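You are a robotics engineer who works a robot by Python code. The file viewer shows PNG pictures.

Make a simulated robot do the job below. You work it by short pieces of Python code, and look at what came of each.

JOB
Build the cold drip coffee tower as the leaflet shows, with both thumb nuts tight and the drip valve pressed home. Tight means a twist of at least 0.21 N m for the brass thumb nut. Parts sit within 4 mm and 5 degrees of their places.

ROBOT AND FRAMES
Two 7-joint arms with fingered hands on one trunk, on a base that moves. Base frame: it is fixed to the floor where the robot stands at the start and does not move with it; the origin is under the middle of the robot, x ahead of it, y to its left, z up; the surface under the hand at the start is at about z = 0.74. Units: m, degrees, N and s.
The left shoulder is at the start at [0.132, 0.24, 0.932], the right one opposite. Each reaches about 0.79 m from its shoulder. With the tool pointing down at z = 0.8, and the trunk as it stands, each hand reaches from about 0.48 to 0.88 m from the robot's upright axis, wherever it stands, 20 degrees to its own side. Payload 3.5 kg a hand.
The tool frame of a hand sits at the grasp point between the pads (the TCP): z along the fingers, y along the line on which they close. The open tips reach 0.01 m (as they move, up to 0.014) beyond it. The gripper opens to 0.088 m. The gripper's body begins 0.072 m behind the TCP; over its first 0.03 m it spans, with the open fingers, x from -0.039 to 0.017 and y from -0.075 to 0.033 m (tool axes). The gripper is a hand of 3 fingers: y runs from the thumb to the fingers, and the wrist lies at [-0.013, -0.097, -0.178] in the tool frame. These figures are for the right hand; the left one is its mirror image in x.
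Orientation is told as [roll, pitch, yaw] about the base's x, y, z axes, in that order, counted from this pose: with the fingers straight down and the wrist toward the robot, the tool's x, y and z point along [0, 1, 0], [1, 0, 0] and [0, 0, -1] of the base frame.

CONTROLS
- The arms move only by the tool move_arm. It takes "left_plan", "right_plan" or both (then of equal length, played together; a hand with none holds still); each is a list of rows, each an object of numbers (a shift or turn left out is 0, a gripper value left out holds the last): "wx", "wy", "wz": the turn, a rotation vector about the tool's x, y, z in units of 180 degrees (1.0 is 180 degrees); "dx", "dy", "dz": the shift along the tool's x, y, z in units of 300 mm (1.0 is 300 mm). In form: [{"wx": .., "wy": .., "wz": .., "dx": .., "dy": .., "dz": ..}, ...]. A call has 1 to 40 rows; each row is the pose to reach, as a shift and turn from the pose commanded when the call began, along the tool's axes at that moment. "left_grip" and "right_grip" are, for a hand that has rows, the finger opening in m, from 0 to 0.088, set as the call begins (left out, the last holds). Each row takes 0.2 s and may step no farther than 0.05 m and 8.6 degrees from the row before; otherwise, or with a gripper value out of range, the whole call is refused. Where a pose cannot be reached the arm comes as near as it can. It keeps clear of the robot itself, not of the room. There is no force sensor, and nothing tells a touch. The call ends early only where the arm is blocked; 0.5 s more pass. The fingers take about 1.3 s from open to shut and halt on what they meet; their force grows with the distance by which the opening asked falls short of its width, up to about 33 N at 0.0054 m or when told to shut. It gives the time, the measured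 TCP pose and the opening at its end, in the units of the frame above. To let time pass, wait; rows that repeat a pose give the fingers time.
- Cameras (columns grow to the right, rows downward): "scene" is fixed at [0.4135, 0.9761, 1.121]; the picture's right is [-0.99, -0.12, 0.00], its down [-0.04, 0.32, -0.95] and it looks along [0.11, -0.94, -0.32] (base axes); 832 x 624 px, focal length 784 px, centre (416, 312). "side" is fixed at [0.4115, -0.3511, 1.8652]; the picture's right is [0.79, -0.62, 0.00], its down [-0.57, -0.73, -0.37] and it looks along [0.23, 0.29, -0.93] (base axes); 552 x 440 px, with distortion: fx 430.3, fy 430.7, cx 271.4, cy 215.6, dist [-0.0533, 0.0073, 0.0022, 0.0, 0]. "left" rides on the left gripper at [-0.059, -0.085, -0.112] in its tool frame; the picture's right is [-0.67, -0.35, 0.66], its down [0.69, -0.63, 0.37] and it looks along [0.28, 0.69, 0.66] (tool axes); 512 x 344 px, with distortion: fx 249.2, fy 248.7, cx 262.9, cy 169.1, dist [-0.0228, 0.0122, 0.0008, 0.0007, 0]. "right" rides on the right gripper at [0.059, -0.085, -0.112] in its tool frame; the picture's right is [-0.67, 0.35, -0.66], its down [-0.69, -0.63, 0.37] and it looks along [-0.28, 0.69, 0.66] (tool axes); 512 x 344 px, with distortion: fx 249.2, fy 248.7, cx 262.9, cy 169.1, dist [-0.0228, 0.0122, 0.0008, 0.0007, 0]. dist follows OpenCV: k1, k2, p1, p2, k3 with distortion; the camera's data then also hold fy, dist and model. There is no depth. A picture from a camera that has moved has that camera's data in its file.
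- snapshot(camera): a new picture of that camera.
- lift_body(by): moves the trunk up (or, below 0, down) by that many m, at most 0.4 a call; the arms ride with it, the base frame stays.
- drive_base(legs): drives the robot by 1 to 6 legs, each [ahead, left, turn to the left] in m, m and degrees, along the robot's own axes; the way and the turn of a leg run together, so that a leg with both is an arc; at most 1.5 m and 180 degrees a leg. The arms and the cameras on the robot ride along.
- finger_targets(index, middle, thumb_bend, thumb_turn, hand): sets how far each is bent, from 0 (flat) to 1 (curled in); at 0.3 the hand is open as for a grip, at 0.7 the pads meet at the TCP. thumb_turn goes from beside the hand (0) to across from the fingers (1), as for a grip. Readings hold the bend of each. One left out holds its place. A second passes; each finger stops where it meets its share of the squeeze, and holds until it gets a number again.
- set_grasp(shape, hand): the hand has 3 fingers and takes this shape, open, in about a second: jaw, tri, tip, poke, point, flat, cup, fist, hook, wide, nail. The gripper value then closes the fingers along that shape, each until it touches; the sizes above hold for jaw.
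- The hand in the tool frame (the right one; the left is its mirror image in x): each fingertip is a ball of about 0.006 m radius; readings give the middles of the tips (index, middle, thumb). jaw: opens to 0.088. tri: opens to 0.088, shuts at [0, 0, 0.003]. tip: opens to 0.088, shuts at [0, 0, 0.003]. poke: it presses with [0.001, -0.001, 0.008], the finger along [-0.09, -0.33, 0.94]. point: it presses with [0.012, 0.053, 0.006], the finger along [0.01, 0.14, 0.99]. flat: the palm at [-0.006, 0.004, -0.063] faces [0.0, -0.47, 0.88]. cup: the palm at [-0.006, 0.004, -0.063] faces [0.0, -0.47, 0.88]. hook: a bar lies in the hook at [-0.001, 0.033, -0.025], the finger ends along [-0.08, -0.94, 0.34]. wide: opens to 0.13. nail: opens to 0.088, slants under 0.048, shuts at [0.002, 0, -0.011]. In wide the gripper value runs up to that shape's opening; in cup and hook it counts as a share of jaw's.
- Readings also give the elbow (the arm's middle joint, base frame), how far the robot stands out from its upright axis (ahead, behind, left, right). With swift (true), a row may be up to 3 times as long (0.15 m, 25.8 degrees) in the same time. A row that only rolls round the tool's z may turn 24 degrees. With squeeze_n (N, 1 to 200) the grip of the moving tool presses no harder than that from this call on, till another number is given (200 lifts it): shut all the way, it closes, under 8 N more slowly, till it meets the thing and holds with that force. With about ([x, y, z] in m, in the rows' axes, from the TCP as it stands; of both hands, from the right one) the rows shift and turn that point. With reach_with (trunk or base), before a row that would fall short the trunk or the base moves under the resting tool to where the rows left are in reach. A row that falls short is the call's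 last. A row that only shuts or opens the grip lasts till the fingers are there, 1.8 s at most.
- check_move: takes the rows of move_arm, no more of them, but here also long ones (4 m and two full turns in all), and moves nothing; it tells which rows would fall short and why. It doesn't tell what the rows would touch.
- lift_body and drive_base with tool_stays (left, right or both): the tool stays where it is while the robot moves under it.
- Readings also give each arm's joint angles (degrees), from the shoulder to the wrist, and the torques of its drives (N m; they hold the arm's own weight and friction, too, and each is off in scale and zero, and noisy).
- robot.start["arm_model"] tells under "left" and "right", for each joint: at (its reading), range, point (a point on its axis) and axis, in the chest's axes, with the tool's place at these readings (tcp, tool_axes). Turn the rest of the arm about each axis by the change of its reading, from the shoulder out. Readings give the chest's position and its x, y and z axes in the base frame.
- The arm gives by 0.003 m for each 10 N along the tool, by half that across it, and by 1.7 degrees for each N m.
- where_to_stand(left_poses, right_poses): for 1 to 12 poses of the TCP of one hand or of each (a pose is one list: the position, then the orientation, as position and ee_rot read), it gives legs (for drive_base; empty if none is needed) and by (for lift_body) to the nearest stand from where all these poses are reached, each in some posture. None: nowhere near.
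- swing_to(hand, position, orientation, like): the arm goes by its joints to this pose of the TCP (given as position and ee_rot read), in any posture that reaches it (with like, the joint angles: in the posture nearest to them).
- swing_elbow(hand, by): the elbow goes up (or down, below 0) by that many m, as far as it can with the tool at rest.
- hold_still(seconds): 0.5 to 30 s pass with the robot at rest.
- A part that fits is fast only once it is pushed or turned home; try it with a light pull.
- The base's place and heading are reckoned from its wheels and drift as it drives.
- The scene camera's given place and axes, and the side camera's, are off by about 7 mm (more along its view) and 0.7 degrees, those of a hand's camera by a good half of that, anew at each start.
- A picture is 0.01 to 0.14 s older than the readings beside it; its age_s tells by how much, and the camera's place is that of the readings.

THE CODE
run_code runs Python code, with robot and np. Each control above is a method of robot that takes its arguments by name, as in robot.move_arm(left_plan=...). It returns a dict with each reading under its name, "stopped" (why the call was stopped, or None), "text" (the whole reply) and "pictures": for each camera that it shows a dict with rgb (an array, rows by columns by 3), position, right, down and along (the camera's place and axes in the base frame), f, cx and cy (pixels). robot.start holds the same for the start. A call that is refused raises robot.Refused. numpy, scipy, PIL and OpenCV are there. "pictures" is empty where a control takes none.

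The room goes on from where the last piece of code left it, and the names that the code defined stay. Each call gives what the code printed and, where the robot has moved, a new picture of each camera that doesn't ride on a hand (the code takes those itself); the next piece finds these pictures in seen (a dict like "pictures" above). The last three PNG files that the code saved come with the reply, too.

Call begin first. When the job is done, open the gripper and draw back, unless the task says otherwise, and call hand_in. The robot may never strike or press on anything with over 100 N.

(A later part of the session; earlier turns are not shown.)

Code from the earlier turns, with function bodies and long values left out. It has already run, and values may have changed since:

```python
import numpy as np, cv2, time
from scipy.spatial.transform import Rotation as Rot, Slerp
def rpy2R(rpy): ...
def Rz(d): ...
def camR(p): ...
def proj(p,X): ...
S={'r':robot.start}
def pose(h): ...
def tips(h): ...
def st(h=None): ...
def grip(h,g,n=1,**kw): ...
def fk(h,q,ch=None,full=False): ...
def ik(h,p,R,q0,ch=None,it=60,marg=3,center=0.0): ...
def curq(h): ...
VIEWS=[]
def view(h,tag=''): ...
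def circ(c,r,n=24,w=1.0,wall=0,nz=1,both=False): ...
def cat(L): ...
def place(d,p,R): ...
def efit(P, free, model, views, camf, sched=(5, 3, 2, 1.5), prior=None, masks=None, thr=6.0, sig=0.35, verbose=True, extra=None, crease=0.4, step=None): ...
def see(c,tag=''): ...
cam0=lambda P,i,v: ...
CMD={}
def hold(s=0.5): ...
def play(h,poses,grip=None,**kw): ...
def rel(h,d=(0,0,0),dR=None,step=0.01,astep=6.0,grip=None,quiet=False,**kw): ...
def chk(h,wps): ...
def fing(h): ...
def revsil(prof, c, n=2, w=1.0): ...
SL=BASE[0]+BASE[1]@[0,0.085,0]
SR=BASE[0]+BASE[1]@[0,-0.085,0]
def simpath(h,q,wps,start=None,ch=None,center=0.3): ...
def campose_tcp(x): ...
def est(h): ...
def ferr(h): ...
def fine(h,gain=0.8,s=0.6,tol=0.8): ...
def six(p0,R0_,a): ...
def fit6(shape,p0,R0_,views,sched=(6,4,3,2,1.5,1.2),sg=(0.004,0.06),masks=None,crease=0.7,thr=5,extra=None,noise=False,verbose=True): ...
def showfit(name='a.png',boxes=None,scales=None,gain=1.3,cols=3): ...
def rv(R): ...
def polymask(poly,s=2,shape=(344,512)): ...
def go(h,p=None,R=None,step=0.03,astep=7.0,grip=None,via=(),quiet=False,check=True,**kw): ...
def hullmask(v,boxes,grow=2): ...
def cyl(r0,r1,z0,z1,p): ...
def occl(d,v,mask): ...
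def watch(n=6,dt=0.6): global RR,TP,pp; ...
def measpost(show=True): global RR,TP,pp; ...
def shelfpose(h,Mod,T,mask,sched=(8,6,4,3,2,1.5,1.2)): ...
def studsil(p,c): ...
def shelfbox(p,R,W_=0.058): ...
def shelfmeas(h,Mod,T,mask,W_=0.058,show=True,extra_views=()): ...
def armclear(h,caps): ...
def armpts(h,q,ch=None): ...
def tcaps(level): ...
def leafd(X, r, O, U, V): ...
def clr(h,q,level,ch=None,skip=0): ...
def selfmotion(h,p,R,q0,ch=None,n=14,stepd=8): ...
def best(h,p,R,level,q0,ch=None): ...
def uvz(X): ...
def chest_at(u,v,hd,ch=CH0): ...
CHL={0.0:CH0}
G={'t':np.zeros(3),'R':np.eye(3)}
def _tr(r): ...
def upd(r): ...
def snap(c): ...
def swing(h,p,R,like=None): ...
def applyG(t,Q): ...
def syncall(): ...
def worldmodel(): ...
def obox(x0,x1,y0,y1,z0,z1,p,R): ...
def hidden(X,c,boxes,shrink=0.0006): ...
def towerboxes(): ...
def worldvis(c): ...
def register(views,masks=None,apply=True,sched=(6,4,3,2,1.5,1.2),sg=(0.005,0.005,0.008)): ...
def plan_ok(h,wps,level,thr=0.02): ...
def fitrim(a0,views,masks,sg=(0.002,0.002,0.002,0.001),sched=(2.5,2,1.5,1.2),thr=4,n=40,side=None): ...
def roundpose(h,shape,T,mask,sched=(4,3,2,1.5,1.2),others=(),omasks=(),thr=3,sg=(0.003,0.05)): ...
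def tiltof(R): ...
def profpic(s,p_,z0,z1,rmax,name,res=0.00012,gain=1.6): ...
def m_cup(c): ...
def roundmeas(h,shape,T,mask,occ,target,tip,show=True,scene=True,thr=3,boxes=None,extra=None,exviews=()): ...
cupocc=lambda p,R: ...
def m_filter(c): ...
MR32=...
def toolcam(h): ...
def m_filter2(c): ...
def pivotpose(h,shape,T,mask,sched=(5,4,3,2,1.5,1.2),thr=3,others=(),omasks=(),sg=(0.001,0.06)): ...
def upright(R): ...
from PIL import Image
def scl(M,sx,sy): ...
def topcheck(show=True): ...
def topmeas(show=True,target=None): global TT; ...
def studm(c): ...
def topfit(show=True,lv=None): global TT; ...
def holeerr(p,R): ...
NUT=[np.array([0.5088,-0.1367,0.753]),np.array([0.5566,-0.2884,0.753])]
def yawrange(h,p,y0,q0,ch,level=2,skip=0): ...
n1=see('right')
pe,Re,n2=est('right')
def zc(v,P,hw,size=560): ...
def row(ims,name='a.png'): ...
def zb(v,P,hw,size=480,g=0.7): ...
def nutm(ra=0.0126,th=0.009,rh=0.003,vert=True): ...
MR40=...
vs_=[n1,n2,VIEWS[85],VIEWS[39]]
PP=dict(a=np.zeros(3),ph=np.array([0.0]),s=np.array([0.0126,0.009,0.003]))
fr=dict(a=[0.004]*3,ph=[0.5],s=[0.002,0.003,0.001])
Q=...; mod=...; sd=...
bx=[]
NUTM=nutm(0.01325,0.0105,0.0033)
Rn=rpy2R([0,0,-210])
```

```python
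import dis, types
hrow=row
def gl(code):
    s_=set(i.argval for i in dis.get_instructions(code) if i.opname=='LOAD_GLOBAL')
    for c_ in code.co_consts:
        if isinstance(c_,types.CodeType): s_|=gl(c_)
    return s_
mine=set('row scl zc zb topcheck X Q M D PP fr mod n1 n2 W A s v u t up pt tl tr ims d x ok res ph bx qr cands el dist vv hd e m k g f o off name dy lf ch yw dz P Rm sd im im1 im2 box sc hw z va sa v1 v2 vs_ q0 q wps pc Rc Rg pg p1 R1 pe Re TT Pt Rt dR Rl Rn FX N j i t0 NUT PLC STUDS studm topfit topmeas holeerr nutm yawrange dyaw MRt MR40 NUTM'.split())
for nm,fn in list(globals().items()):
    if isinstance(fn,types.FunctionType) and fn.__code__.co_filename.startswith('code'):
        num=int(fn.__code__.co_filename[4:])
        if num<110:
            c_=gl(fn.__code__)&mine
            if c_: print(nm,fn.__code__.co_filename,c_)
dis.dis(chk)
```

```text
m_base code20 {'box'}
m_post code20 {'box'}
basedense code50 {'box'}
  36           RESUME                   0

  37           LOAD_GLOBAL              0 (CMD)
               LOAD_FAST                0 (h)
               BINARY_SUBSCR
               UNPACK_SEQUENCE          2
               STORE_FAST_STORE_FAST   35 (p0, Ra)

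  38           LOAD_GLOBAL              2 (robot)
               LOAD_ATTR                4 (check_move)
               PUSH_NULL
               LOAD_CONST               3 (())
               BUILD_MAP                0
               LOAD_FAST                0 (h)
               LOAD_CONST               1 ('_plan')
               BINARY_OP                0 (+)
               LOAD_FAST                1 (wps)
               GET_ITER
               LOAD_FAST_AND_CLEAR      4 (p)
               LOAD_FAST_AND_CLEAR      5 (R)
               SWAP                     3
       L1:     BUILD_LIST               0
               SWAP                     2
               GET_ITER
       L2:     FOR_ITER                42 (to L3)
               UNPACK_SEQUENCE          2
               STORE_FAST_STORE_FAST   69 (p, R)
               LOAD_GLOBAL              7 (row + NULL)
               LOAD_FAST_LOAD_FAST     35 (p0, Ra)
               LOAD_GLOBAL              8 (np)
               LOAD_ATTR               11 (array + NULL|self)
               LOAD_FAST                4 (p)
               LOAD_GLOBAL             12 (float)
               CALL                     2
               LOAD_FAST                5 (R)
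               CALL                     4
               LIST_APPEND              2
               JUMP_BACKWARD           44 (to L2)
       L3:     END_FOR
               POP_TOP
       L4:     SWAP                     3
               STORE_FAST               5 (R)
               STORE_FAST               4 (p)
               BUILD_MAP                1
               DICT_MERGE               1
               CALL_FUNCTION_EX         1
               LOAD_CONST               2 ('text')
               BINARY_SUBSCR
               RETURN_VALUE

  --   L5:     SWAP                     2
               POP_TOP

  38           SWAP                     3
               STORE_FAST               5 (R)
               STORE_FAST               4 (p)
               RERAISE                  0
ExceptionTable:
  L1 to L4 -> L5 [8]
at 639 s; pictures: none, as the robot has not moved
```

```python
def row(p0,Ra,p,R):
    d_=Ra.T@(p-p0)/0.3; w_=Rot.from_matrix(Ra.T@R).as_rotvec()/np.pi
    return dict(dx=float(d_[0]),dy=float(d_[1]),dz=float(d_[2]),wx=float(w_[0]),wy=float(w_[1]),wz=float(w_[2]))
newf=set('scl zc zb topcheck hrow gl studm topfit topmeas holeerr nutm yawrange mod row'.split())
for nm,fn in list(globals().items()):
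    if isinstance(fn,types.FunctionType) and nm not in newf and fn.__globals__ is globals():
        c_=gl(fn.__code__)&mine
        if c_: print(nm,fn.__code__.co_filename,c_)
dis.dis(play)
print(chk('right',[(CMD['right'][0]+[0.01,0.02,0.03],rpy2R([0,0,-210]))]), CMD['right'][0]+[0.01,0.02,0.03], G)
```

```text
play <string> {'row'}
chk <string> {'row'}
m_base code20 {'box'}
m_top <string> {'box'}
m_mid <string> {'box'}
m_post code20 {'box'}
basedense code50 {'box'}
   9            RESUME                   0

  10            LOAD_CONST               0 (None)
                STORE_FAST               4 (r)

  11            LOAD_FAST                1 (poses)
                TO_BOOL
                POP_JUMP_IF_FALSE      234 (to L9)

  12    L1:     LOAD_GLOBAL              0 (CMD)
                LOAD_FAST                0 (h)
                BINARY_SUBSCR
                UNPACK_SEQUENCE          2
                STORE_FAST_STORE_FAST   86 (p0, Ra)
                LOAD_FAST                1 (poses)
                LOAD_CONST               0 (None)
                LOAD_CONST               1 (40)
                BINARY_SLICE
                LOAD_FAST                1 (poses)
                LOAD_CONST               1 (40)
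                LOAD_CONST               0 (None)
                BINARY_SLICE
                STORE_FAST_STORE_FAST   23 (poses, ch)

  13            LOAD_FAST                0 (h)
                LOAD_CONST               2 ('_plan')
                BINARY_OP                0 (+)
                LOAD_FAST                7 (ch)
                GET_ITER
                LOAD_FAST_AND_CLEAR      8 (p)
                LOAD_FAST_AND_CLEAR      9 (R)
                SWAP                     3
        L2:     BUILD_LIST               0
                SWAP                     2
                GET_ITER
        L3:     FOR_ITER                17 (to L4)
                UNPACK_SEQUENCE          2
                STORE_FAST_STORE_FAST  137 (p, R)
                LOAD_GLOBAL              3 (row + NULL)
                LOAD_FAST_LOAD_FAST     86 (p0, Ra)
                LOAD_FAST_LOAD_FAST    137 (p, R)
                CALL                     4
                LIST_APPEND              2
                JUMP_BACKWARD           19 (to L3)
        L4:     END_FOR
                POP_TOP
        L5:     SWAP                     3
                STORE_FAST               9 (R)
                STORE_FAST               8 (p)
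                BUILD_MAP                1
                STORE_FAST              10 (a)

  14            LOAD_FAST                2 (grip)
                POP_JUMP_IF_NONE        16 (to L6)
                LOAD_GLOBAL              5 (float + NULL)
                LOAD_FAST                2 (grip)
                CALL                     1
                LOAD_FAST_LOAD_FAST    160 (a, h)
                LOAD_CONST               3 ('_grip')
                BINARY_OP                0 (+)
                STORE_SUBSCR

  15    L6:     LOAD_GLOBAL              7 (upd + NULL)
                LOAD_GLOBAL              8 (robot)
                LOAD_ATTR               10 (move_arm)
                PUSH_NULL
                LOAD_CONST              13 (())
                BUILD_MAP                0
                LOAD_FAST               10 (a)
                DICT_MERGE               1
                LOAD_FAST                3 (kw)
                DICT_MERGE               1
                CALL_FUNCTION_EX         1
                CALL                     1
                STORE_FAST               4 (r)
                LOAD_CONST               0 (None)
                STORE_FAST               2 (grip)

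  16            LOAD_GLOBAL             12 (np)
                LOAD_ATTR               15 (array + NULL|self)
                LOAD_FAST                7 (ch)
                LOAD_CONST               4 (-1)
                BINARY_SUBSCR
                LOAD_CONST               5 (0)
                BINARY_SUBSCR
                CALL                     1
                LOAD_FAST                7 (ch)
                LOAD_CONST               4 (-1)
                BINARY_SUBSCR
                LOAD_CONST               6 (1)
                BINARY_SUBSCR
                BUILD_TUPLE              2
                LOAD_GLOBAL              0 (CMD)
                LOAD_FAST                0 (h)
                STORE_SUBSCR

  17            LOAD_FAST                4 (r)
                LOAD_ATTR               17 (get + NULL|self)
                LOAD_CONST               7 ('stopped')
                CALL                     1
                TO_BOOL
                POP_JUMP_IF_TRUE         9 (to L7)
                LOAD_CONST               8 ('short')
                LOAD_FAST                4 (r)
                LOAD_CONST               9 ('text')
                BINARY_SUBSCR
                CONTAINS_OP              0
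                POP_JUMP_IF_FALSE       40 (to L8)

  18    L7:     LOAD_GLOBAL             19 (print + NULL)
                LOAD_CONST              10 ('!!')
                LOAD_FAST                4 (r)
                LOAD_CONST               9 ('text')
                BINARY_SUBSCR
                LOAD_CONST              11 (-400)
                LOAD_CONST               0 (None)
                BINARY_SLICE
                CALL                     2
                POP_TOP
                LOAD_GLOBAL             21 (sync + NULL)
                LOAD_FAST                0 (h)
                CALL                     1
                POP_TOP
                LOAD_GLOBAL             23 (RuntimeError + NULL)
                LOAD_CONST              12 ('move ended early')
                CALL                     1
                RAISE_VARARGS            1

  11    L8:     LOAD_FAST                1 (poses)
                TO_BOOL
                POP_JUMP_IF_FALSE        2 (to L9)
                JUMP_BACKWARD          234 (to L1)

  19    L9:     LOAD_FAST                4 (r)
                RETURN_VALUE

  --   L10:     SWAP                     2
                POP_TOP

  13            SWAP                     3
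                STORE_FAST               9 (R)
                STORE_FAST               8 (p)
                RERAISE                  0
ExceptionTable:
  L2 to L5 -> L10 [4]
every row is in reach
right fingertips at the last pose, as now bent (base frame): [[0.489, -0.111, 0.819], [0.497, -0.098, 0.819], [0.538, -0.131, 0.82]] [ 0.5188 -0.1167  0.823 ] {'t': array([ 0.0021, -0.0027,  0.    ]), 'R': array([[ 1.    , -0.0099,  0.    ],
       [ 0.0099,  1.    ,  0.    ],
       [ 0.    ,  0.    ,  1.    ]])}
at 639 s; pictures: scene, side
```

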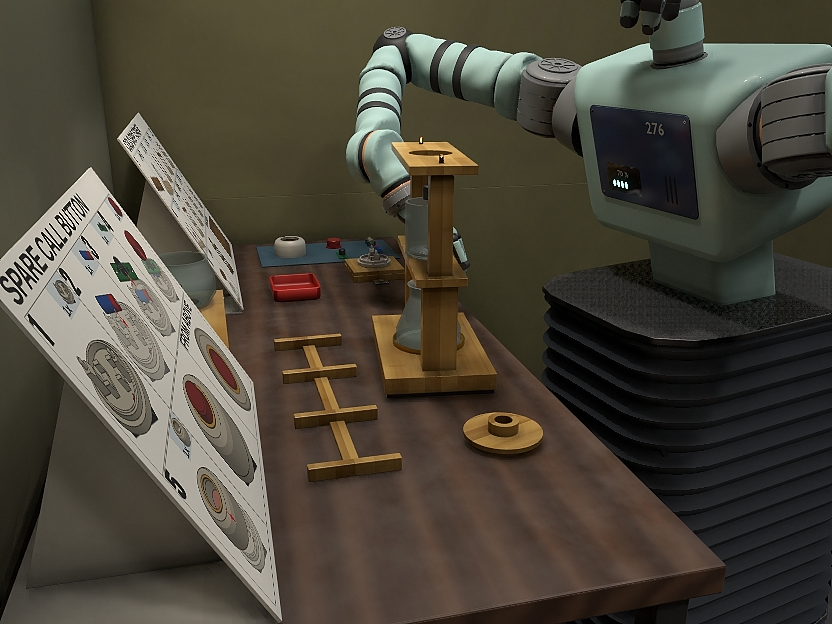

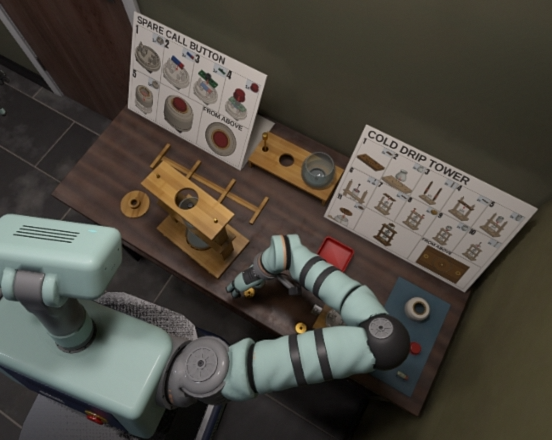

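```python
print(NUT[0])
go('right',NUT[0]+[0,0,0.018],Rn,step=0.01,astep=4); fine('right')
def nutcheck(N,ph=0.0,show=True,mask=None):
    pe,Re,v=est('right')
    p_,R_=fit6(NUTM,N,Rz(ph),[v],masks=[MR40 if mask is None else mask],sched=(5,4,3,2,1.5,1.2),sg=[0.003,0.003,0.0007,0.002,0.002,0.1],verbose=False,thr=3)
    p,R=pose('right'); T=(tips('right')-p)@R@Re.T+pe
    print('nut seen',np.round((p_-N)*1000,1),'ph',np.round(rv(R_)[2],1),'tcp-nut',np.round((pe-p_)*1000,1)); print('tips rel nut (tool axes xy, up)',np.round((T-p_)@Re*[1,1,-1]*1000,1).tolist())
    if show:
        u=proj(v,p_)[0]; showfit(boxes=[(u[0]-70,u[1]-70,u[0]+70,u[1]+70)],scales=[5],cols=1)
    return p_,R_,pe
p_,R_,pe=nutcheck(NUT[0])
```

```text
[ 0.5092 -0.1364  0.7535]
  fine [-0.5  0.3 -0.8] [0.   0.32 0.21] -> [-1.2  1.  -0.3] [-0.   -0.11  0.21]
nut seen [-1.3  1.3  0.3] ph 0.0 tcp-nut [ 0.1 -0.3 17.5]
tips rel nut (tool axes xy, up) [[7.7, 25.9, 15.1], [-7.0, 25.5, 14.5], [0.5, -26.3, 15.9]]
at 642 s; pictures: scene, side, a.png
```

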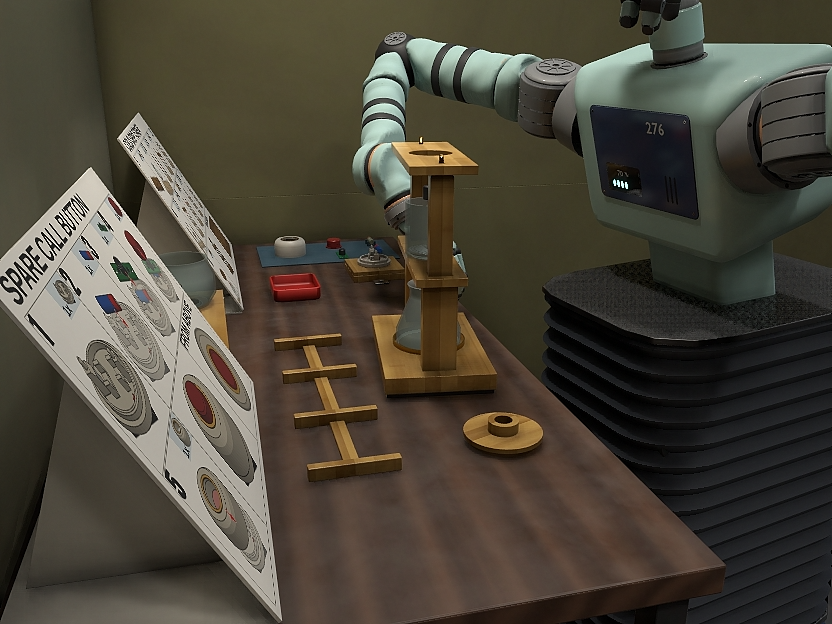

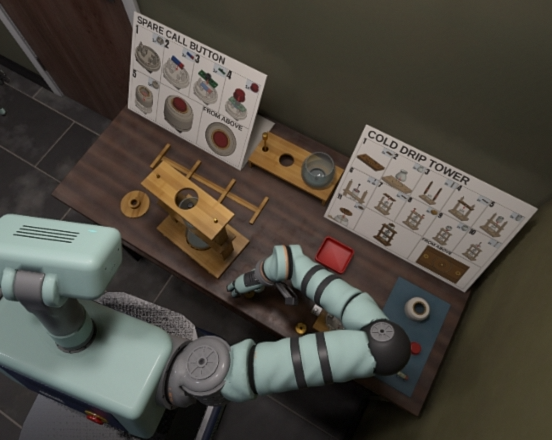

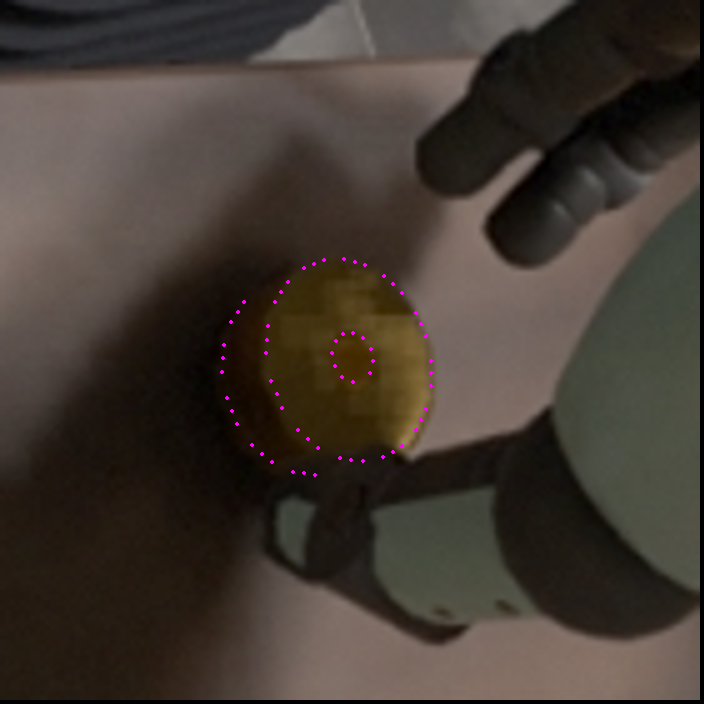

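```python
rel('right',(0,0,-0.0185),step=0.004); hold(0.6); print(pose('right')[0],CMD['right'][0])
p_,R_,pe=nutcheck(NUT[0],show=False)
for g in (0.031,0.0265,0.021):
    grip('right',g,3,squeeze_n=8); hold(0.5); fing('right')
p_,R_,pe=nutcheck(NUT[0],mask=MR32)
```

```text
[ 0.5097 -0.1375  0.7526] [ 0.5092 -0.1364  0.753 ]
nut seen [-0.1 -0.6  0. ] ph 0.0 tcp-nut [ 0.9 -0.3 -1.5]
tips rel nut (tool axes xy, up) [[7.3, 25.2, -3.9], [-7.4, 24.8, -4.5], [0.1, -27.0, -3.1]]
  gap 0.0317 bend [0.56, 0.56, 0.56, 1.0] tips [[0.0077, 0.0216, 0.0028], [-0.0085, 0.0213, 0.0033], [0.0001, -0.022, 0.0031]]
  gap 0.0247 bend [0.57, 0.58, 0.59, 1.0] tips [[0.0075, 0.0192, 0.0039], [-0.0074, 0.0193, 0.0039], [-0.0002, -0.0198, 0.0028]]
  gap 0.0233 bend [0.59, 0.6, 0.6, 1.0] tips [[0.007, 0.0182, 0.003], [-0.007, 0.0171, 0.0031], [0.0005, -0.0167, 0.0021]]
nut seen [-1.2  0.3  0.2] ph -0.4 tcp-nut [ 2.  -1.2 -1.8]
tips rel nut (tool axes xy, up) [[7.0, 15.9, -4.8], [-7.0, 14.8, -4.9], [0.5, -19.0, -3.9]]
at 649 s; pictures: scene, side, a.png
```

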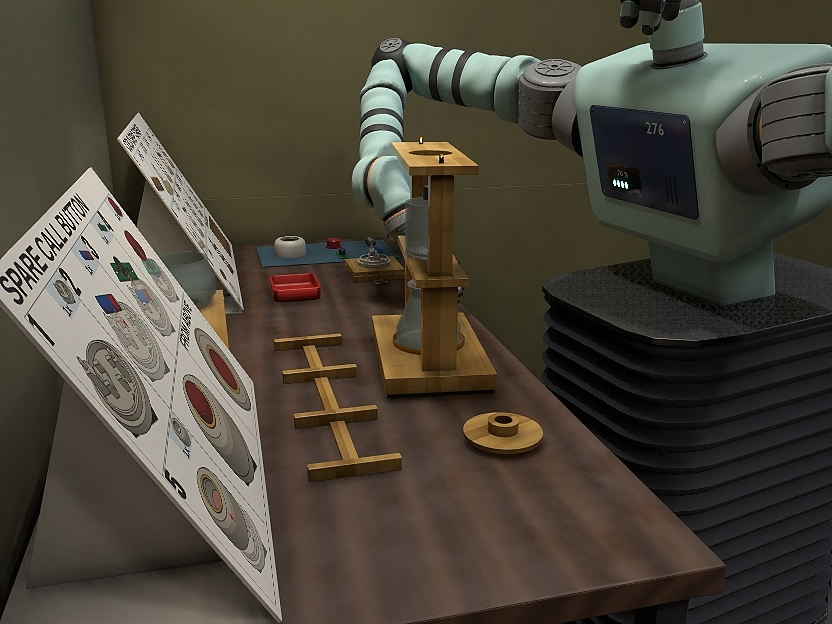

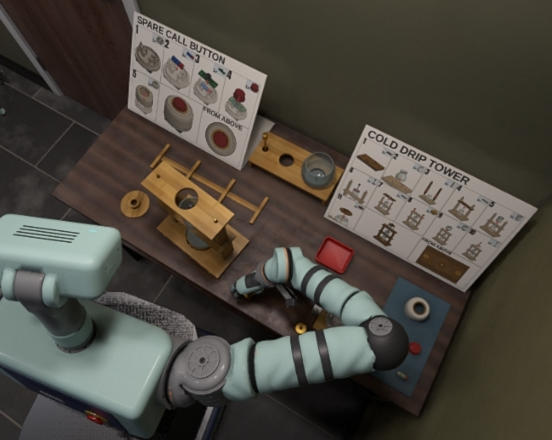

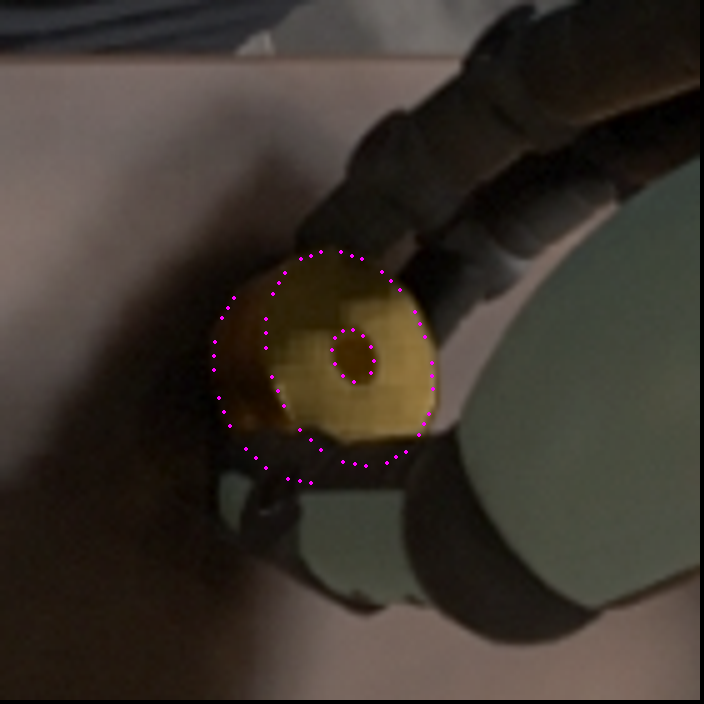

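```python
MR24=polymask([(512,344),(512,172),(480,165),(400,120),(345,112),(285,150),(228,192),(228,206),(250,206),(258,216),(262,232),(258,238),(212,238),(210,262),(250,285),(300,280),(375,235),(440,300),(450,344)])
TN=(Re.T@(p_-pe),Re.T@R_) if False else None
pe,Re,v=est('right'); TN=(Re.T@(p_-pe),Re.T@R_)
def nuthand(show=True):
    global TN
    pe,Re,v=est('right')
    p_,R_=fit6(NUTM,pe+Re@TN[0],Re@TN[1],[v],masks=[MR24],sched=(4,3,2,1.5,1.2),sg=[0.002,0.002,0.001,0.05,0.05,0.1],verbose=False,thr=3)
    TN=(Re.T@(p_-pe),Re.T@R_); print('nut in hand',np.round(TN[0]*1000,1),'tilt',tiltof(R_),'gap',S['r']['right_finger_gap'])
    if show:
        u=proj(v,p_)[0]; showfit(boxes=[(u[0]-70,u[1]-70,u[0]+70,u[1]+70)],scales=[5],cols=1)
    return p_,R_
rel('right',(0,0,0.012),step=0.003); hold(0.6); nuthand(False)
go('right',np.array([0.515,-0.15,0.85]),Rn,step=0.015); go('right',np.array([0.535,-0.17,1.06]),Rn,step=0.02); hold(0.5); nuthand(); st('right')
```

```text
nut in hand [ 0.1  2.9 -2.2] tilt [1.2 0.6] gap 0.0233
nut in hand [ 0.1  1.1 -2.2] tilt [-0.6  1.5] gap 0.0235
right p [0.532, -0.1684, 1.0603] rpy [0.0, 0.1, 150.269] gap 0.0235 tri bend [0.6, 0.6, 0.6, 1.0] 
   q [131.2, 105.8, -86.3, 121.8, -60.7, 109.5, 76.5] tq [5.66, -1.48, 4.69, -2.1, 0.38, 0.17, 0.09] elb [0.539, -0.469, 1.161]
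   t 655.2 base [0.1182, -0.1296, 31.6] chest [0.1695, -0.1009, 1.0452]
at 655 s; pictures: scene, side, a.png
```

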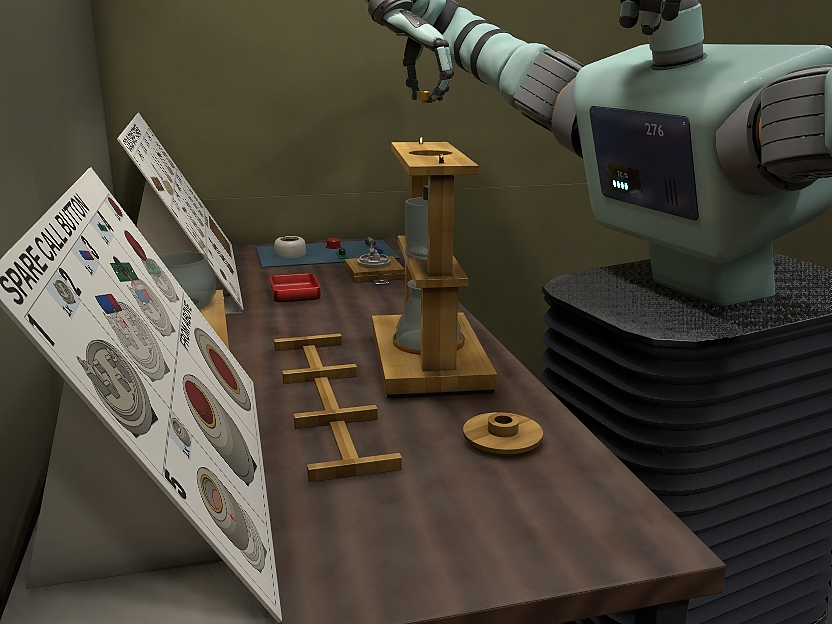

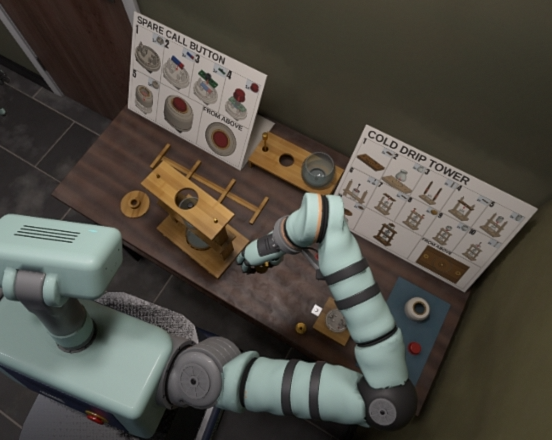

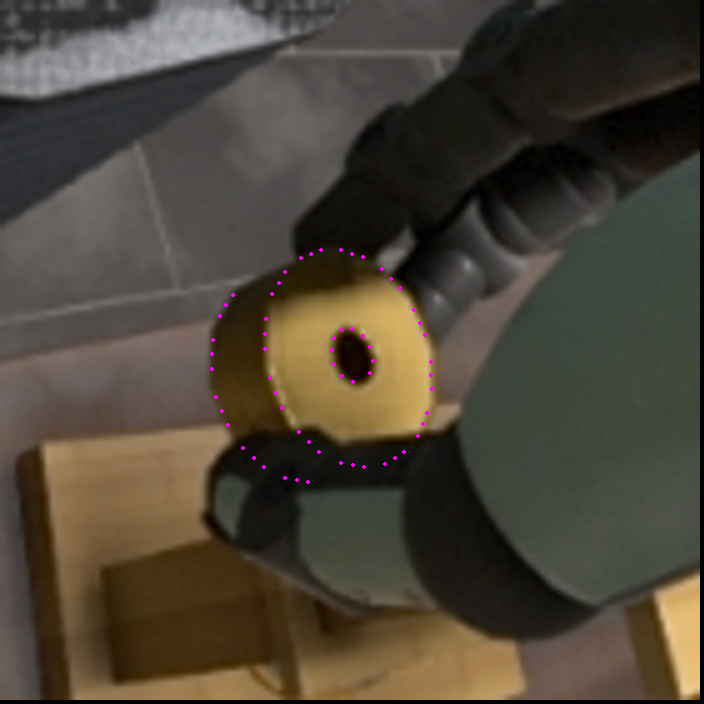

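```python
for k in range(3):
    hold(0.5); x=view('right'); VIEWS.pop(); pc_,Rc_=campose_tcp(x); p,R=pose('right'); print(np.round(R.T@(pc_-p)*1000,2),rv(R.T@Rc_)); nuthand(False)
```

```text
[-0.42 -0.95  1.44] [ 0.   -0.02  0.  ]
nut in hand [ 0.1  1.6 -2.5] tilt [-2.8  1.3] gap 0.0229
[-0.4  -0.95  1.44] [ 0.   -0.01 -0.  ]
nut in hand [ 0.2  1.4 -2.7] tilt [-3.3  1.3] gap 0.0228
[-0.4  -0.95  1.44] [ 0.   -0.01 -0.  ]
nut in hand [ 0.3  1.3 -2.9] tilt [-3.4  1.3] gap 0.0228
at 657 s; pictures: scene, side
```

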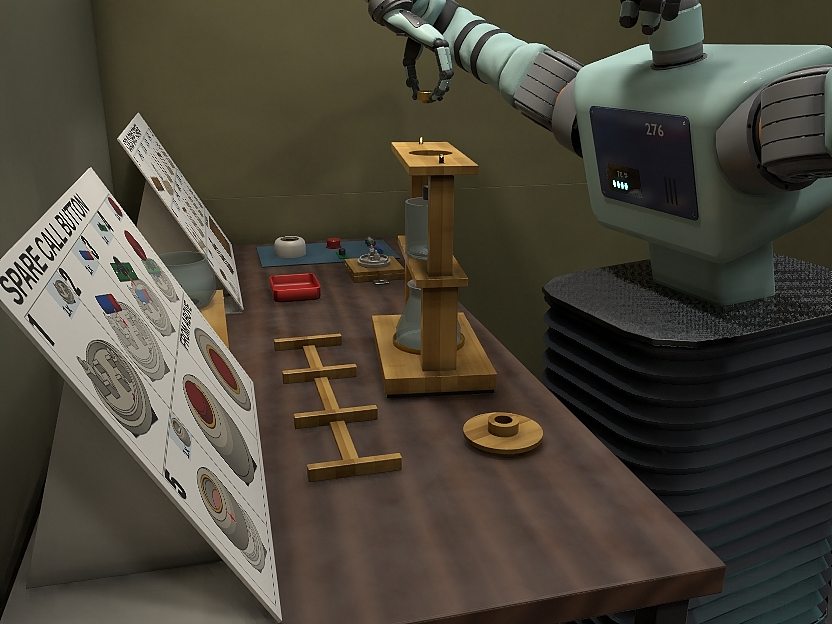

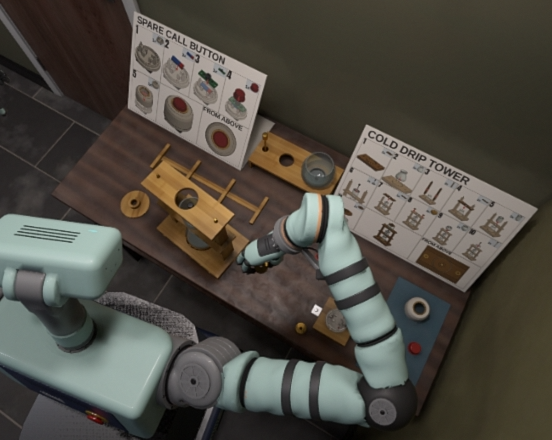

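```python
ST_R=np.r_[SR[:2],1.0147]; ST_L=np.r_[SL[:2],1.0147]
go('right',ST_R+[0,0,0.055],Rn,step=0.015); hold(0.5); st('right')
P_=ST_R+[0,0,0.01]
ys=list(range(-210,41,25))
for lf,ch in[('now',None),(0.2,chest_at(0.06,-0.165,31.6,CHL[0.2]))]:
    q=curq('right')
    if ch is not None: q,e=ik('right',P_,Rn,q,ch,center=0.3)
    print(lf)
    for y,x in zip(ys,simpath('right',q,[(P_,rpy2R([0,0,y])) for y in ys],ch=ch)): print('  ',y,x,np.round(clr('right',np.array(x[0],float),2,ch)[0],3),np.round(fk('right',np.array(x[0],float),ch,True)[2][3],2))
print(chk('right',[(P_,rpy2R([0,0,y])) for y in ys]))
print(chk('right',[(P_,rpy2R([0,0,y])) for y in range(-210,-291,-10)]))
```

```text
right p [0.5204, -0.0194, 1.072] rpy [0.0, 0.1, 150.269] gap 0.0227 tri bend [0.6, 0.6, 0.6, 1.0] 
   q [129.7, 77.4, -83.0, 109.6, -55.8, 91.8, 94.3] tq [10.36, 1.59, 5.32, -1.95, 0.39, 0.07, 0.07] elb [0.601, -0.345, 1.201]
   t 660.0 base [0.1182, -0.1296, 31.6] chest [0.1697, -0.1002, 1.0452]
now
   -210 ([122, 78, -82, 114, -58, 85, 96], np.float64(0.0)) -0.005 [ 0.61 -0.35  1.18]
   -185 ([120, 69, -79, 106, -64, 105, 68], np.float64(0.0)) 0.001 [ 0.62 -0.3   1.17]
   -160 ([122, 62, -81, 101, -73, 123, 39], np.float64(0.0)) 0.001 [ 0.62 -0.26  1.18]
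   -135 ([130, 56, -90, 99, -82, 137, 7], np.float64(0.0)) 0.002 [ 0.61 -0.23  1.2 ]
   -110 ([141, 51, -102, 100, -89, 142, -23], np.float64(0.0)) -0.001 [ 0.58 -0.21  1.24]
   -85 ([149, 48, -107, 105, -95, 139, -44], np.float64(0.0)) 0.003 [ 0.55 -0.2   1.27]
   -60 ([152, 48, -106, 113, -102, 134, -59], np.float64(0.0)) -0.002 [ 0.54 -0.2   1.29]
   -35 ([153, 52, -102, 122, -109, 127, -72], np.float64(0.0)) -0.001 [ 0.54 -0.23  1.29]
   -10 ([151, 59, -96, 131, -116, 120, -85], np.float64(0.0)) 0.001 [ 0.55 -0.26  1.28]
   15 ([145, 68, -89, 138, -120, 110, -102], np.float64(0.0)) 0.0 [ 0.57 -0.3   1.25]
   40 ([136, 78, -81, 141, -118, 95, -121], np.float64(0.0)) 0.001 [ 0.59 -0.35  1.22]
0.2
   -210 ([101, 66, -91, 106, -61, 72, 86], np.float64(0.0)) 0.0 [ 0.58 -0.34  1.27]
   -185 ([100, 58, -90, 97, -68, 93, 58], np.float64(0.0)) -0.004 [ 0.59 -0.3   1.25]
   -160 ([104, 51, -93, 92, -76, 110, 31], np.float64(0.0)) 0.003 [ 0.58 -0.26  1.26]
   -135 ([110, 44, -99, 90, -84, 121, 5], np.float64(0.0)) 0.003 [ 0.57 -0.22  1.28]
   -110 ([117, 39, -106, 92, -91, 123, -18], np.float64(0.0)) -0.001 [ 0.55 -0.19  1.31]
   -85 ([122, 37, -110, 99, -97, 120, -34], np.float64(0.0)) -0.005 [ 0.54 -0.18  1.33]
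   -60 ([127, 37, -112, 108, -105, 113, -45], np.float64(0.0)) 0.001 [ 0.52 -0.18  1.35]
   -35 ([129, 40, -112, 118, -114, 105, -55], np.float64(0.0)) -0.002 [ 0.52 -0.2   1.36]
   -10 ([130, 46, -113, 128, -124, 96, -65], np.float64(0.0)) 0.002 [ 0.53 -0.23  1.37]
   15 ([128, 54, -113, 135, -135, 85, -78], np.float64(0.0)) 0.001 [ 0.54 -0.27  1.36]
   40 ([122, 65, -110, 138, -140, 72, -98], np.float64(0.0)) 0.001 [ 0.56 -0.32  1.34]
right hand would fall short: row 9, 10, 11 (row 9: joint 5, 7 at its end (1 is at the shoulder); short by 0.001 m and 73.0 degrees; another posture of the arm reaches the last pose; with reach_with the robot looks for a place from which the rows are in reach)
right fingertips at the last pose, as now bent (base frame): [[0.529, -0.005, 1.022], [0.537, -0.017, 1.021], [0.505, -0.032, 1.022]]
every row is in reach
right fingertips at the last pose, as now bent (base frame): [[0.519, -0.003, 1.022], [0.532, -0.009, 1.021], [0.512, -0.038, 1.022]]
at 660 s; pictures: scene, side
```

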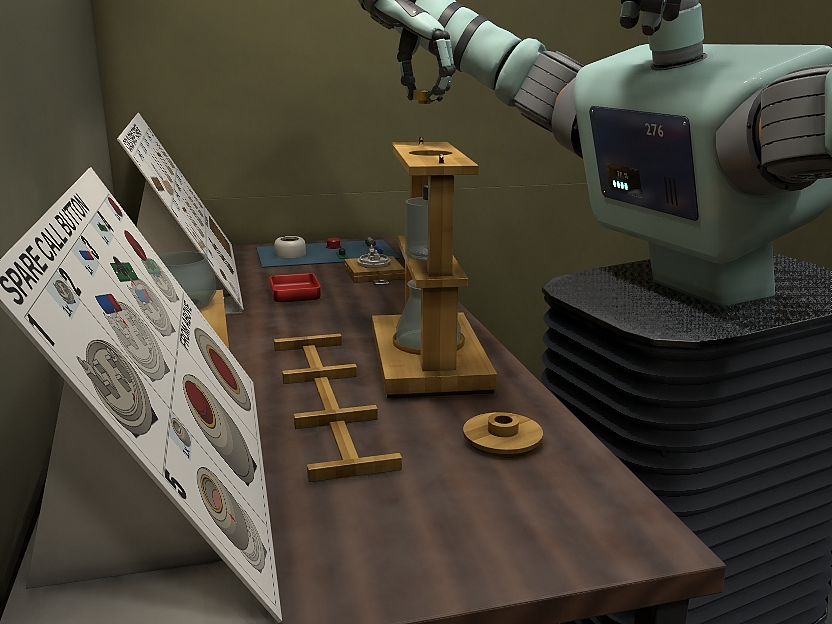

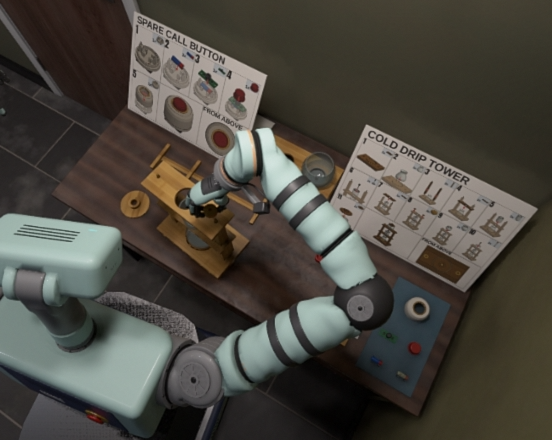

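```python
def yawR(y): return rpy2R([0,0,y])
def turn(h,P,y0,y1,dz=0.0,astep=6.0,off=np.zeros(3),Rtilt=np.eye(3),**kw):
    n=max(1,int(np.ceil(abs(y1-y0)/astep))); L=[]
    for i in range(1,n+1):
        R=yawR(y0+(y1-y0)*i/n)@Rtilt; L.append((np.array(P)+[0,0,dz*i/n]-R@off,R))
    return play(h,L,**kw)
Pa=ST_R+[0,0,0.055]
turn('right',Pa,-210,-70); hold(0.5); print(ferr('right'),np.round(curq('right')))
y=-70
for k in range(6):
    turn('right',Pa,y,y-30); y-=30; e=ferr('right'); print(y,*e,np.round(curq('right')),np.round(S['r']['right_joint_torques'],2) if 'right_joint_torques' in S['r'] else '', S['r']['time'] if 'time' in S['r'] else '')
nuthand(False); print(S['r'].keys())
```

```text
(array([-2. ,  1.6, -1.1]), array([-0.12, -0.01, -0.38])) [ 157.   48. -107.  105. -104.  147.  -66.]
-100 [-1.1 -0.6 -0.8] [-0.23 -0.18  0.03] [ 151.   49. -106.   98.  -97.  153.  -44.]  
-130 [-0.3  1.6 -0.5] [-0.19 -0.12 -0.06] [140.  55. -96.  95. -85. 148.  -8.]  
-160 [0.  0.7 0.8] [-0.01  0.21  0.07] [133.  62. -88.  97. -68. 128.  33.]  
-190 [-2.5  0.4 -1.5] [ 0.28 -0.05 -0.21] [132.  72. -88. 104. -56. 104.  70.]  
-220 [-1.  -1.1 -0.6] [ 0.15 -0.07  0.16] [134.  81. -88. 113. -54.  84. 105.]  
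-250 [-0.3 -0.5 -0.5] [ 0.12 -0.35 -0.08] [142.  87. -93. 124. -63.  68. 145.]  
nut in hand [ 1.1  0.2 -3.3] tilt [-0.  1.] gap 0.0222
dict_keys(['stopped', 'text', 't', 'left_position', 'left_ee_rot', 'left_finger_gap', 'left_shape', 'left_bend', 'left_fingertips', 'left_joint angles', 'left_joint torques', 'left_elbow', 'right_position', 'right_ee_rot', 'right_finger_gap', 'right_shape', 'right_bend', 'right_fingertips', 'right_joint angles', 'right_joint torques', 'right_elbow', "right joints allow a turn about the tool's z of", 'trunk travel left (down, up)', 'robot x, y, heading', 'stands out', 'chest position', 'chest axes', 'pictures'])
at 675 s; pictures: scene, side
```

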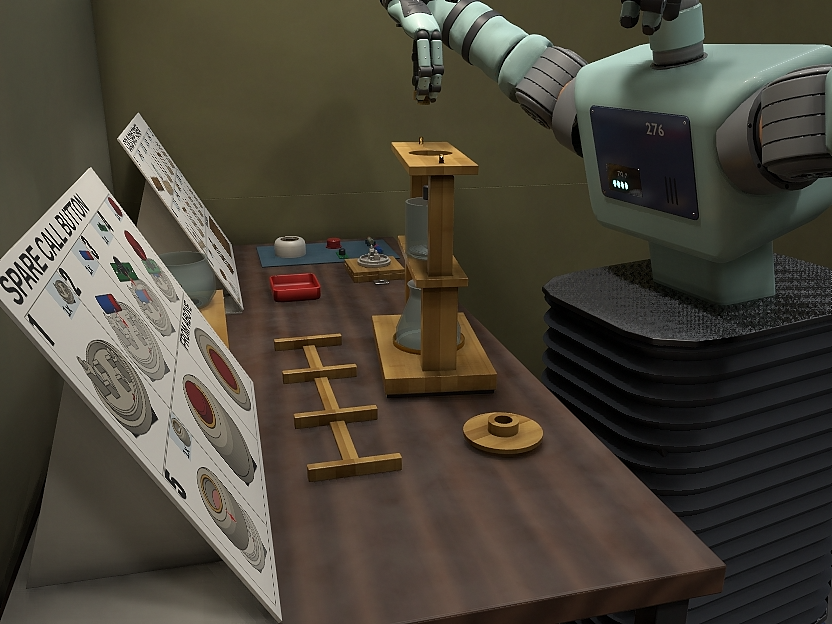

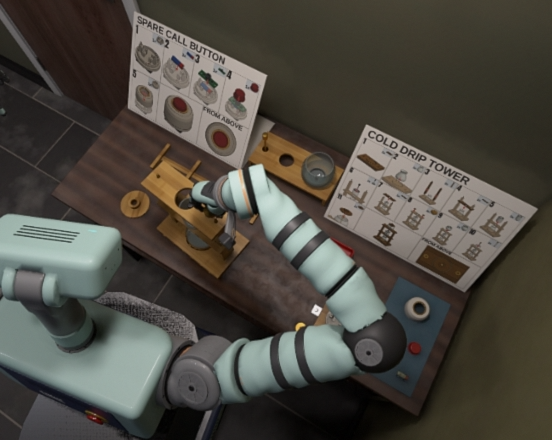

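```python
turn('right',Pa,-250,-130); YW=-130
rel('right',(0,0,-0.018),step=0.005); hold(0.6)
def studtop(c,sts):
    return cat([place(revsil([(0.0028,-0.007),(0.0028,-0.001)],c-b,n=4),b,np.eye(3)) for b in sts])
def nutfit(ST,show=True,mask=None,sgz=0.001,free=False,guess=None,use_scene=True,sts=None):
    global TN
    mask=MR24 if mask is None else mask
    pe,Re,v=est('right'); s=see('scene')
    g0=(pe+Re@TN[0],Re@TN[1]) if guess is None else guess
    p0,R0_=fit6(NUTM,*g0,[v],masks=[mask],sched=(4,3,2,1.5),sg=[0.002,0.002,0.001,0.04,0.04,0.15],verbose=False,thr=3)
    vs_=[v,s]; PP=dict(a=np.zeros(6)); fr=dict(a=[0.002,0.002,sgz,0.04,0.04,0.1]); D={}
    for i,x in enumerate(vs_):
        PP[f'n#{i}']=np.zeros(6); fr[f'n#{i}']=[0.0015]*3+[0.002]*3 if i==0 else [0.0005]*6
        d=cat([worldvis(x['position']),studtop(x['position'],[ST_R,ST_L] if sts is None else sts)])
        D[id(x)]=occl(d,x,hullmask(x,[cyl(0.014,0.014,0,-0.0135,p0)],2))
    def mod(P,x,c):
        p,R=six(p0,R0_,P['a']); d=place(NUTM,p,R)
        if x['h']=='scene': d['w']=d['w']*(0.5 if use_scene else 0.0)
        return cat([d,D[id(x)]])
    Q,sd,M=efit(PP,fr,mod,vs_,cam0,sched=(3,2.5,2,1.5,1.2),masks=[mask,None],verbose=False,crease=0.6,thr=3); S['fit']=dict(Q=Q,sd=sd,mod=mod,views=vs_)
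    p,R=six(p0,R0_,Q['a']); corr=camR(v)@Q['n#0'][:3]
    if guess is None: TN=(Re.T@(p-corr-pe),Re.T@R)
    b=p+R@[0,0,-0.0135]
    print('bottom-stud',np.round((b-ST)*1000,1),'tilt',tiltof(R),'ph',np.round(np.degrees(np.arctan2(R[1,0],R[0,0]))%30,1),'corr',np.round(corr*1000,1),'inhand',np.round(Re.T@(p-corr-pe)*1000,1),'sd',np.round(sd['a'][:3]*1000,1),'gap',S['r']['right_finger_gap'])
    if show:
        u=proj(s,ST)[0]; w=proj(v,p)[0]; showfit(boxes=[(w[0]-130,w[1]-110,w[0]+100,w[1]+110),(u[0]-35,u[1]-45,u[0]+35,u[1]+25)],scales=[3.2,10],cols=2)
    return p,R
p_,R_=nutfit(ST_R)
```

```text
bottom-stud [-0.9 -1.3 24.6] tilt [-1.4 -0.1] ph 21.4 corr [-0.6 -0.2 -0.4] inhand [ 1.2  0.4 -1.4] sd [0.4 0.3 0.3] gap 0.0192
at 682 s; pictures: scene, side, a.png
```

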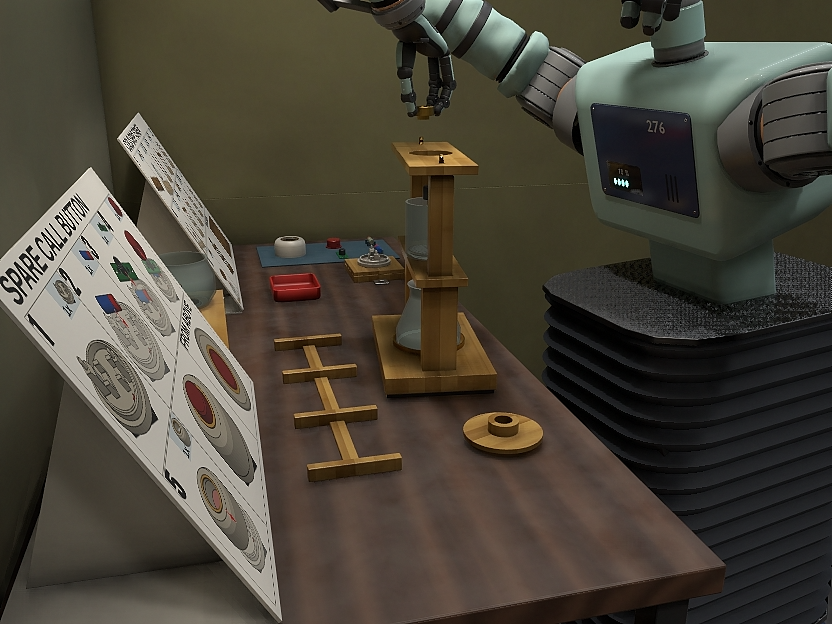

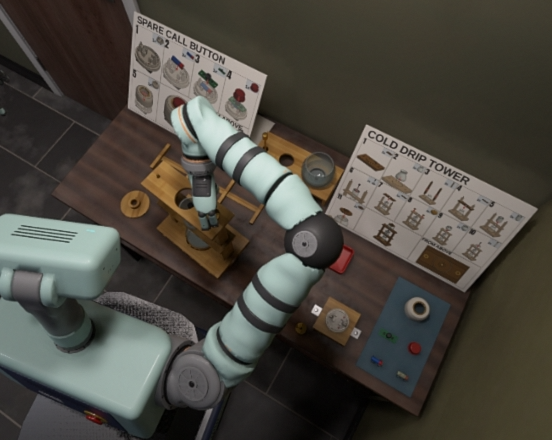

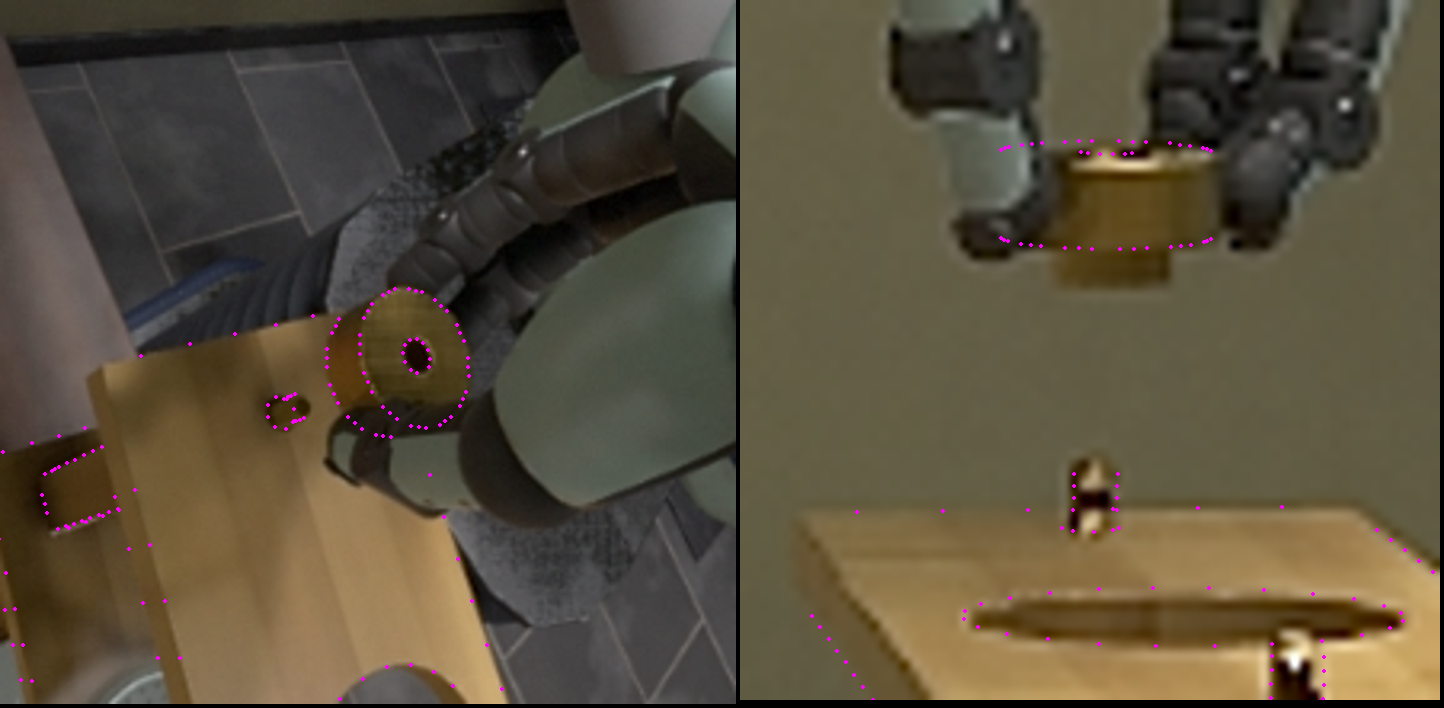

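```python
def nutm2(c,ra=0.01325,th=0.0100,rc=0.007,H=0.015,rh=0.0033):
    d=nutm(ra,th,rh)
    col=revsil([(rc,-H+0.0008),(rc,-th-0.0012)],c,n=3); bot=circ(np.array([0,0,-H]),rc,n=20,wall=1,nz=-1)
    e=cat([col,bot]); e['w']=e['w']*float(abs(c[2])<0.3*np.hypot(c[0],c[1]))
    sil=revsil([(ra*1.02,-th+0.001),(ra*1.02,-0.001)],c,n=3); sil['w']=sil['w']*0.4
    return cat([d,e,sil])
pe,Re,v=est('right'); s=see('scene'); vs_=[v,s]
PP=dict(a=np.zeros(6),st=np.zeros(3),s=np.array([0.01325,0.0100,0.007,0.015]),rs=np.array([0.0028])); fr=dict(a=[0.002,0.002,0.002,0.04,0.04,0.1],st=[0.001]*3,s=[0.0004,0.001,0.001,0.001],rs=[0.0004]); D={}
for i,x in enumerate(vs_):
    PP[f'n#{i}']=np.zeros(6); fr[f'n#{i}']=[0.0015]*3+[0.002]*3 if i==0 else [0.0005]*6
    D[id(x)]=occl(worldvis(x['position']),x,hullmask(x,[cyl(0.014,0.014,0,-0.0135,p_)],2))
def stm(b,c,r):
    return cat([place(revsil([(r,-0.007),(r,-0.0015)],c-b,n=5),b,np.eye(3)),circ(b-[0,0,0.0004],r-0.0002,n=16,wall=1)])
def mod(P,x,c):
    p,R=six(p_,R_,P['a']); d=place(nutm2(R.T@(c-p),*P['s']),p,R)
    if x['h']=='scene':
        uu=proj(x,d['X']); u0=proj(x,p)[0]; d['w']=d['w']*((uu[:,0]>u0[0]-6.3)&(uu[:,0]<u0[0]+9))
    return cat([d,D[id(x)],stm(ST_R+P['st'],c,P['rs'][0])])
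Q,sd,M=efit(PP,fr,mod,vs_,cam0,sched=(3,2.5,2,1.5,1.2,1.2),masks=[MR24,None],verbose=True,crease=0.6,thr=3); S['fit']=dict(Q=Q,sd=sd,mod=mod,views=vs_)
p,R=six(p_,R_,Q['a']); print(Q['st']*1000,sd['st']*1000,Q['s']*1000,Q['rs']*1000,(p-ST_R-Q['st'])*1000,tiltof(R),Re.T@(p-camR(v)@Q['n#0'][:3]-pe)*1000)
u=proj(s,ST_R)[0]; w=proj(v,p)[0]; showfit(boxes=[(w[0]-60,w[1]-35,w[0]+30,w[1]+35),(u[0]-25,u[1]-40,u[0]+25,u[1]+10)],scales=[10,14],cols=2)
```

```text
n 521 med|r| 0.194 inl 0.89
[ 0.417   0.5794 -1.0099] [0.2494 0.2395 0.3533] [13.4748 10.469   7.4233 15.462 ] [2.858] [-1.9412 -1.6023 38.5159] [-0.3  0.5] [ 0.8455  0.8213 -0.8352]
at 682 s; pictures: a.png
```

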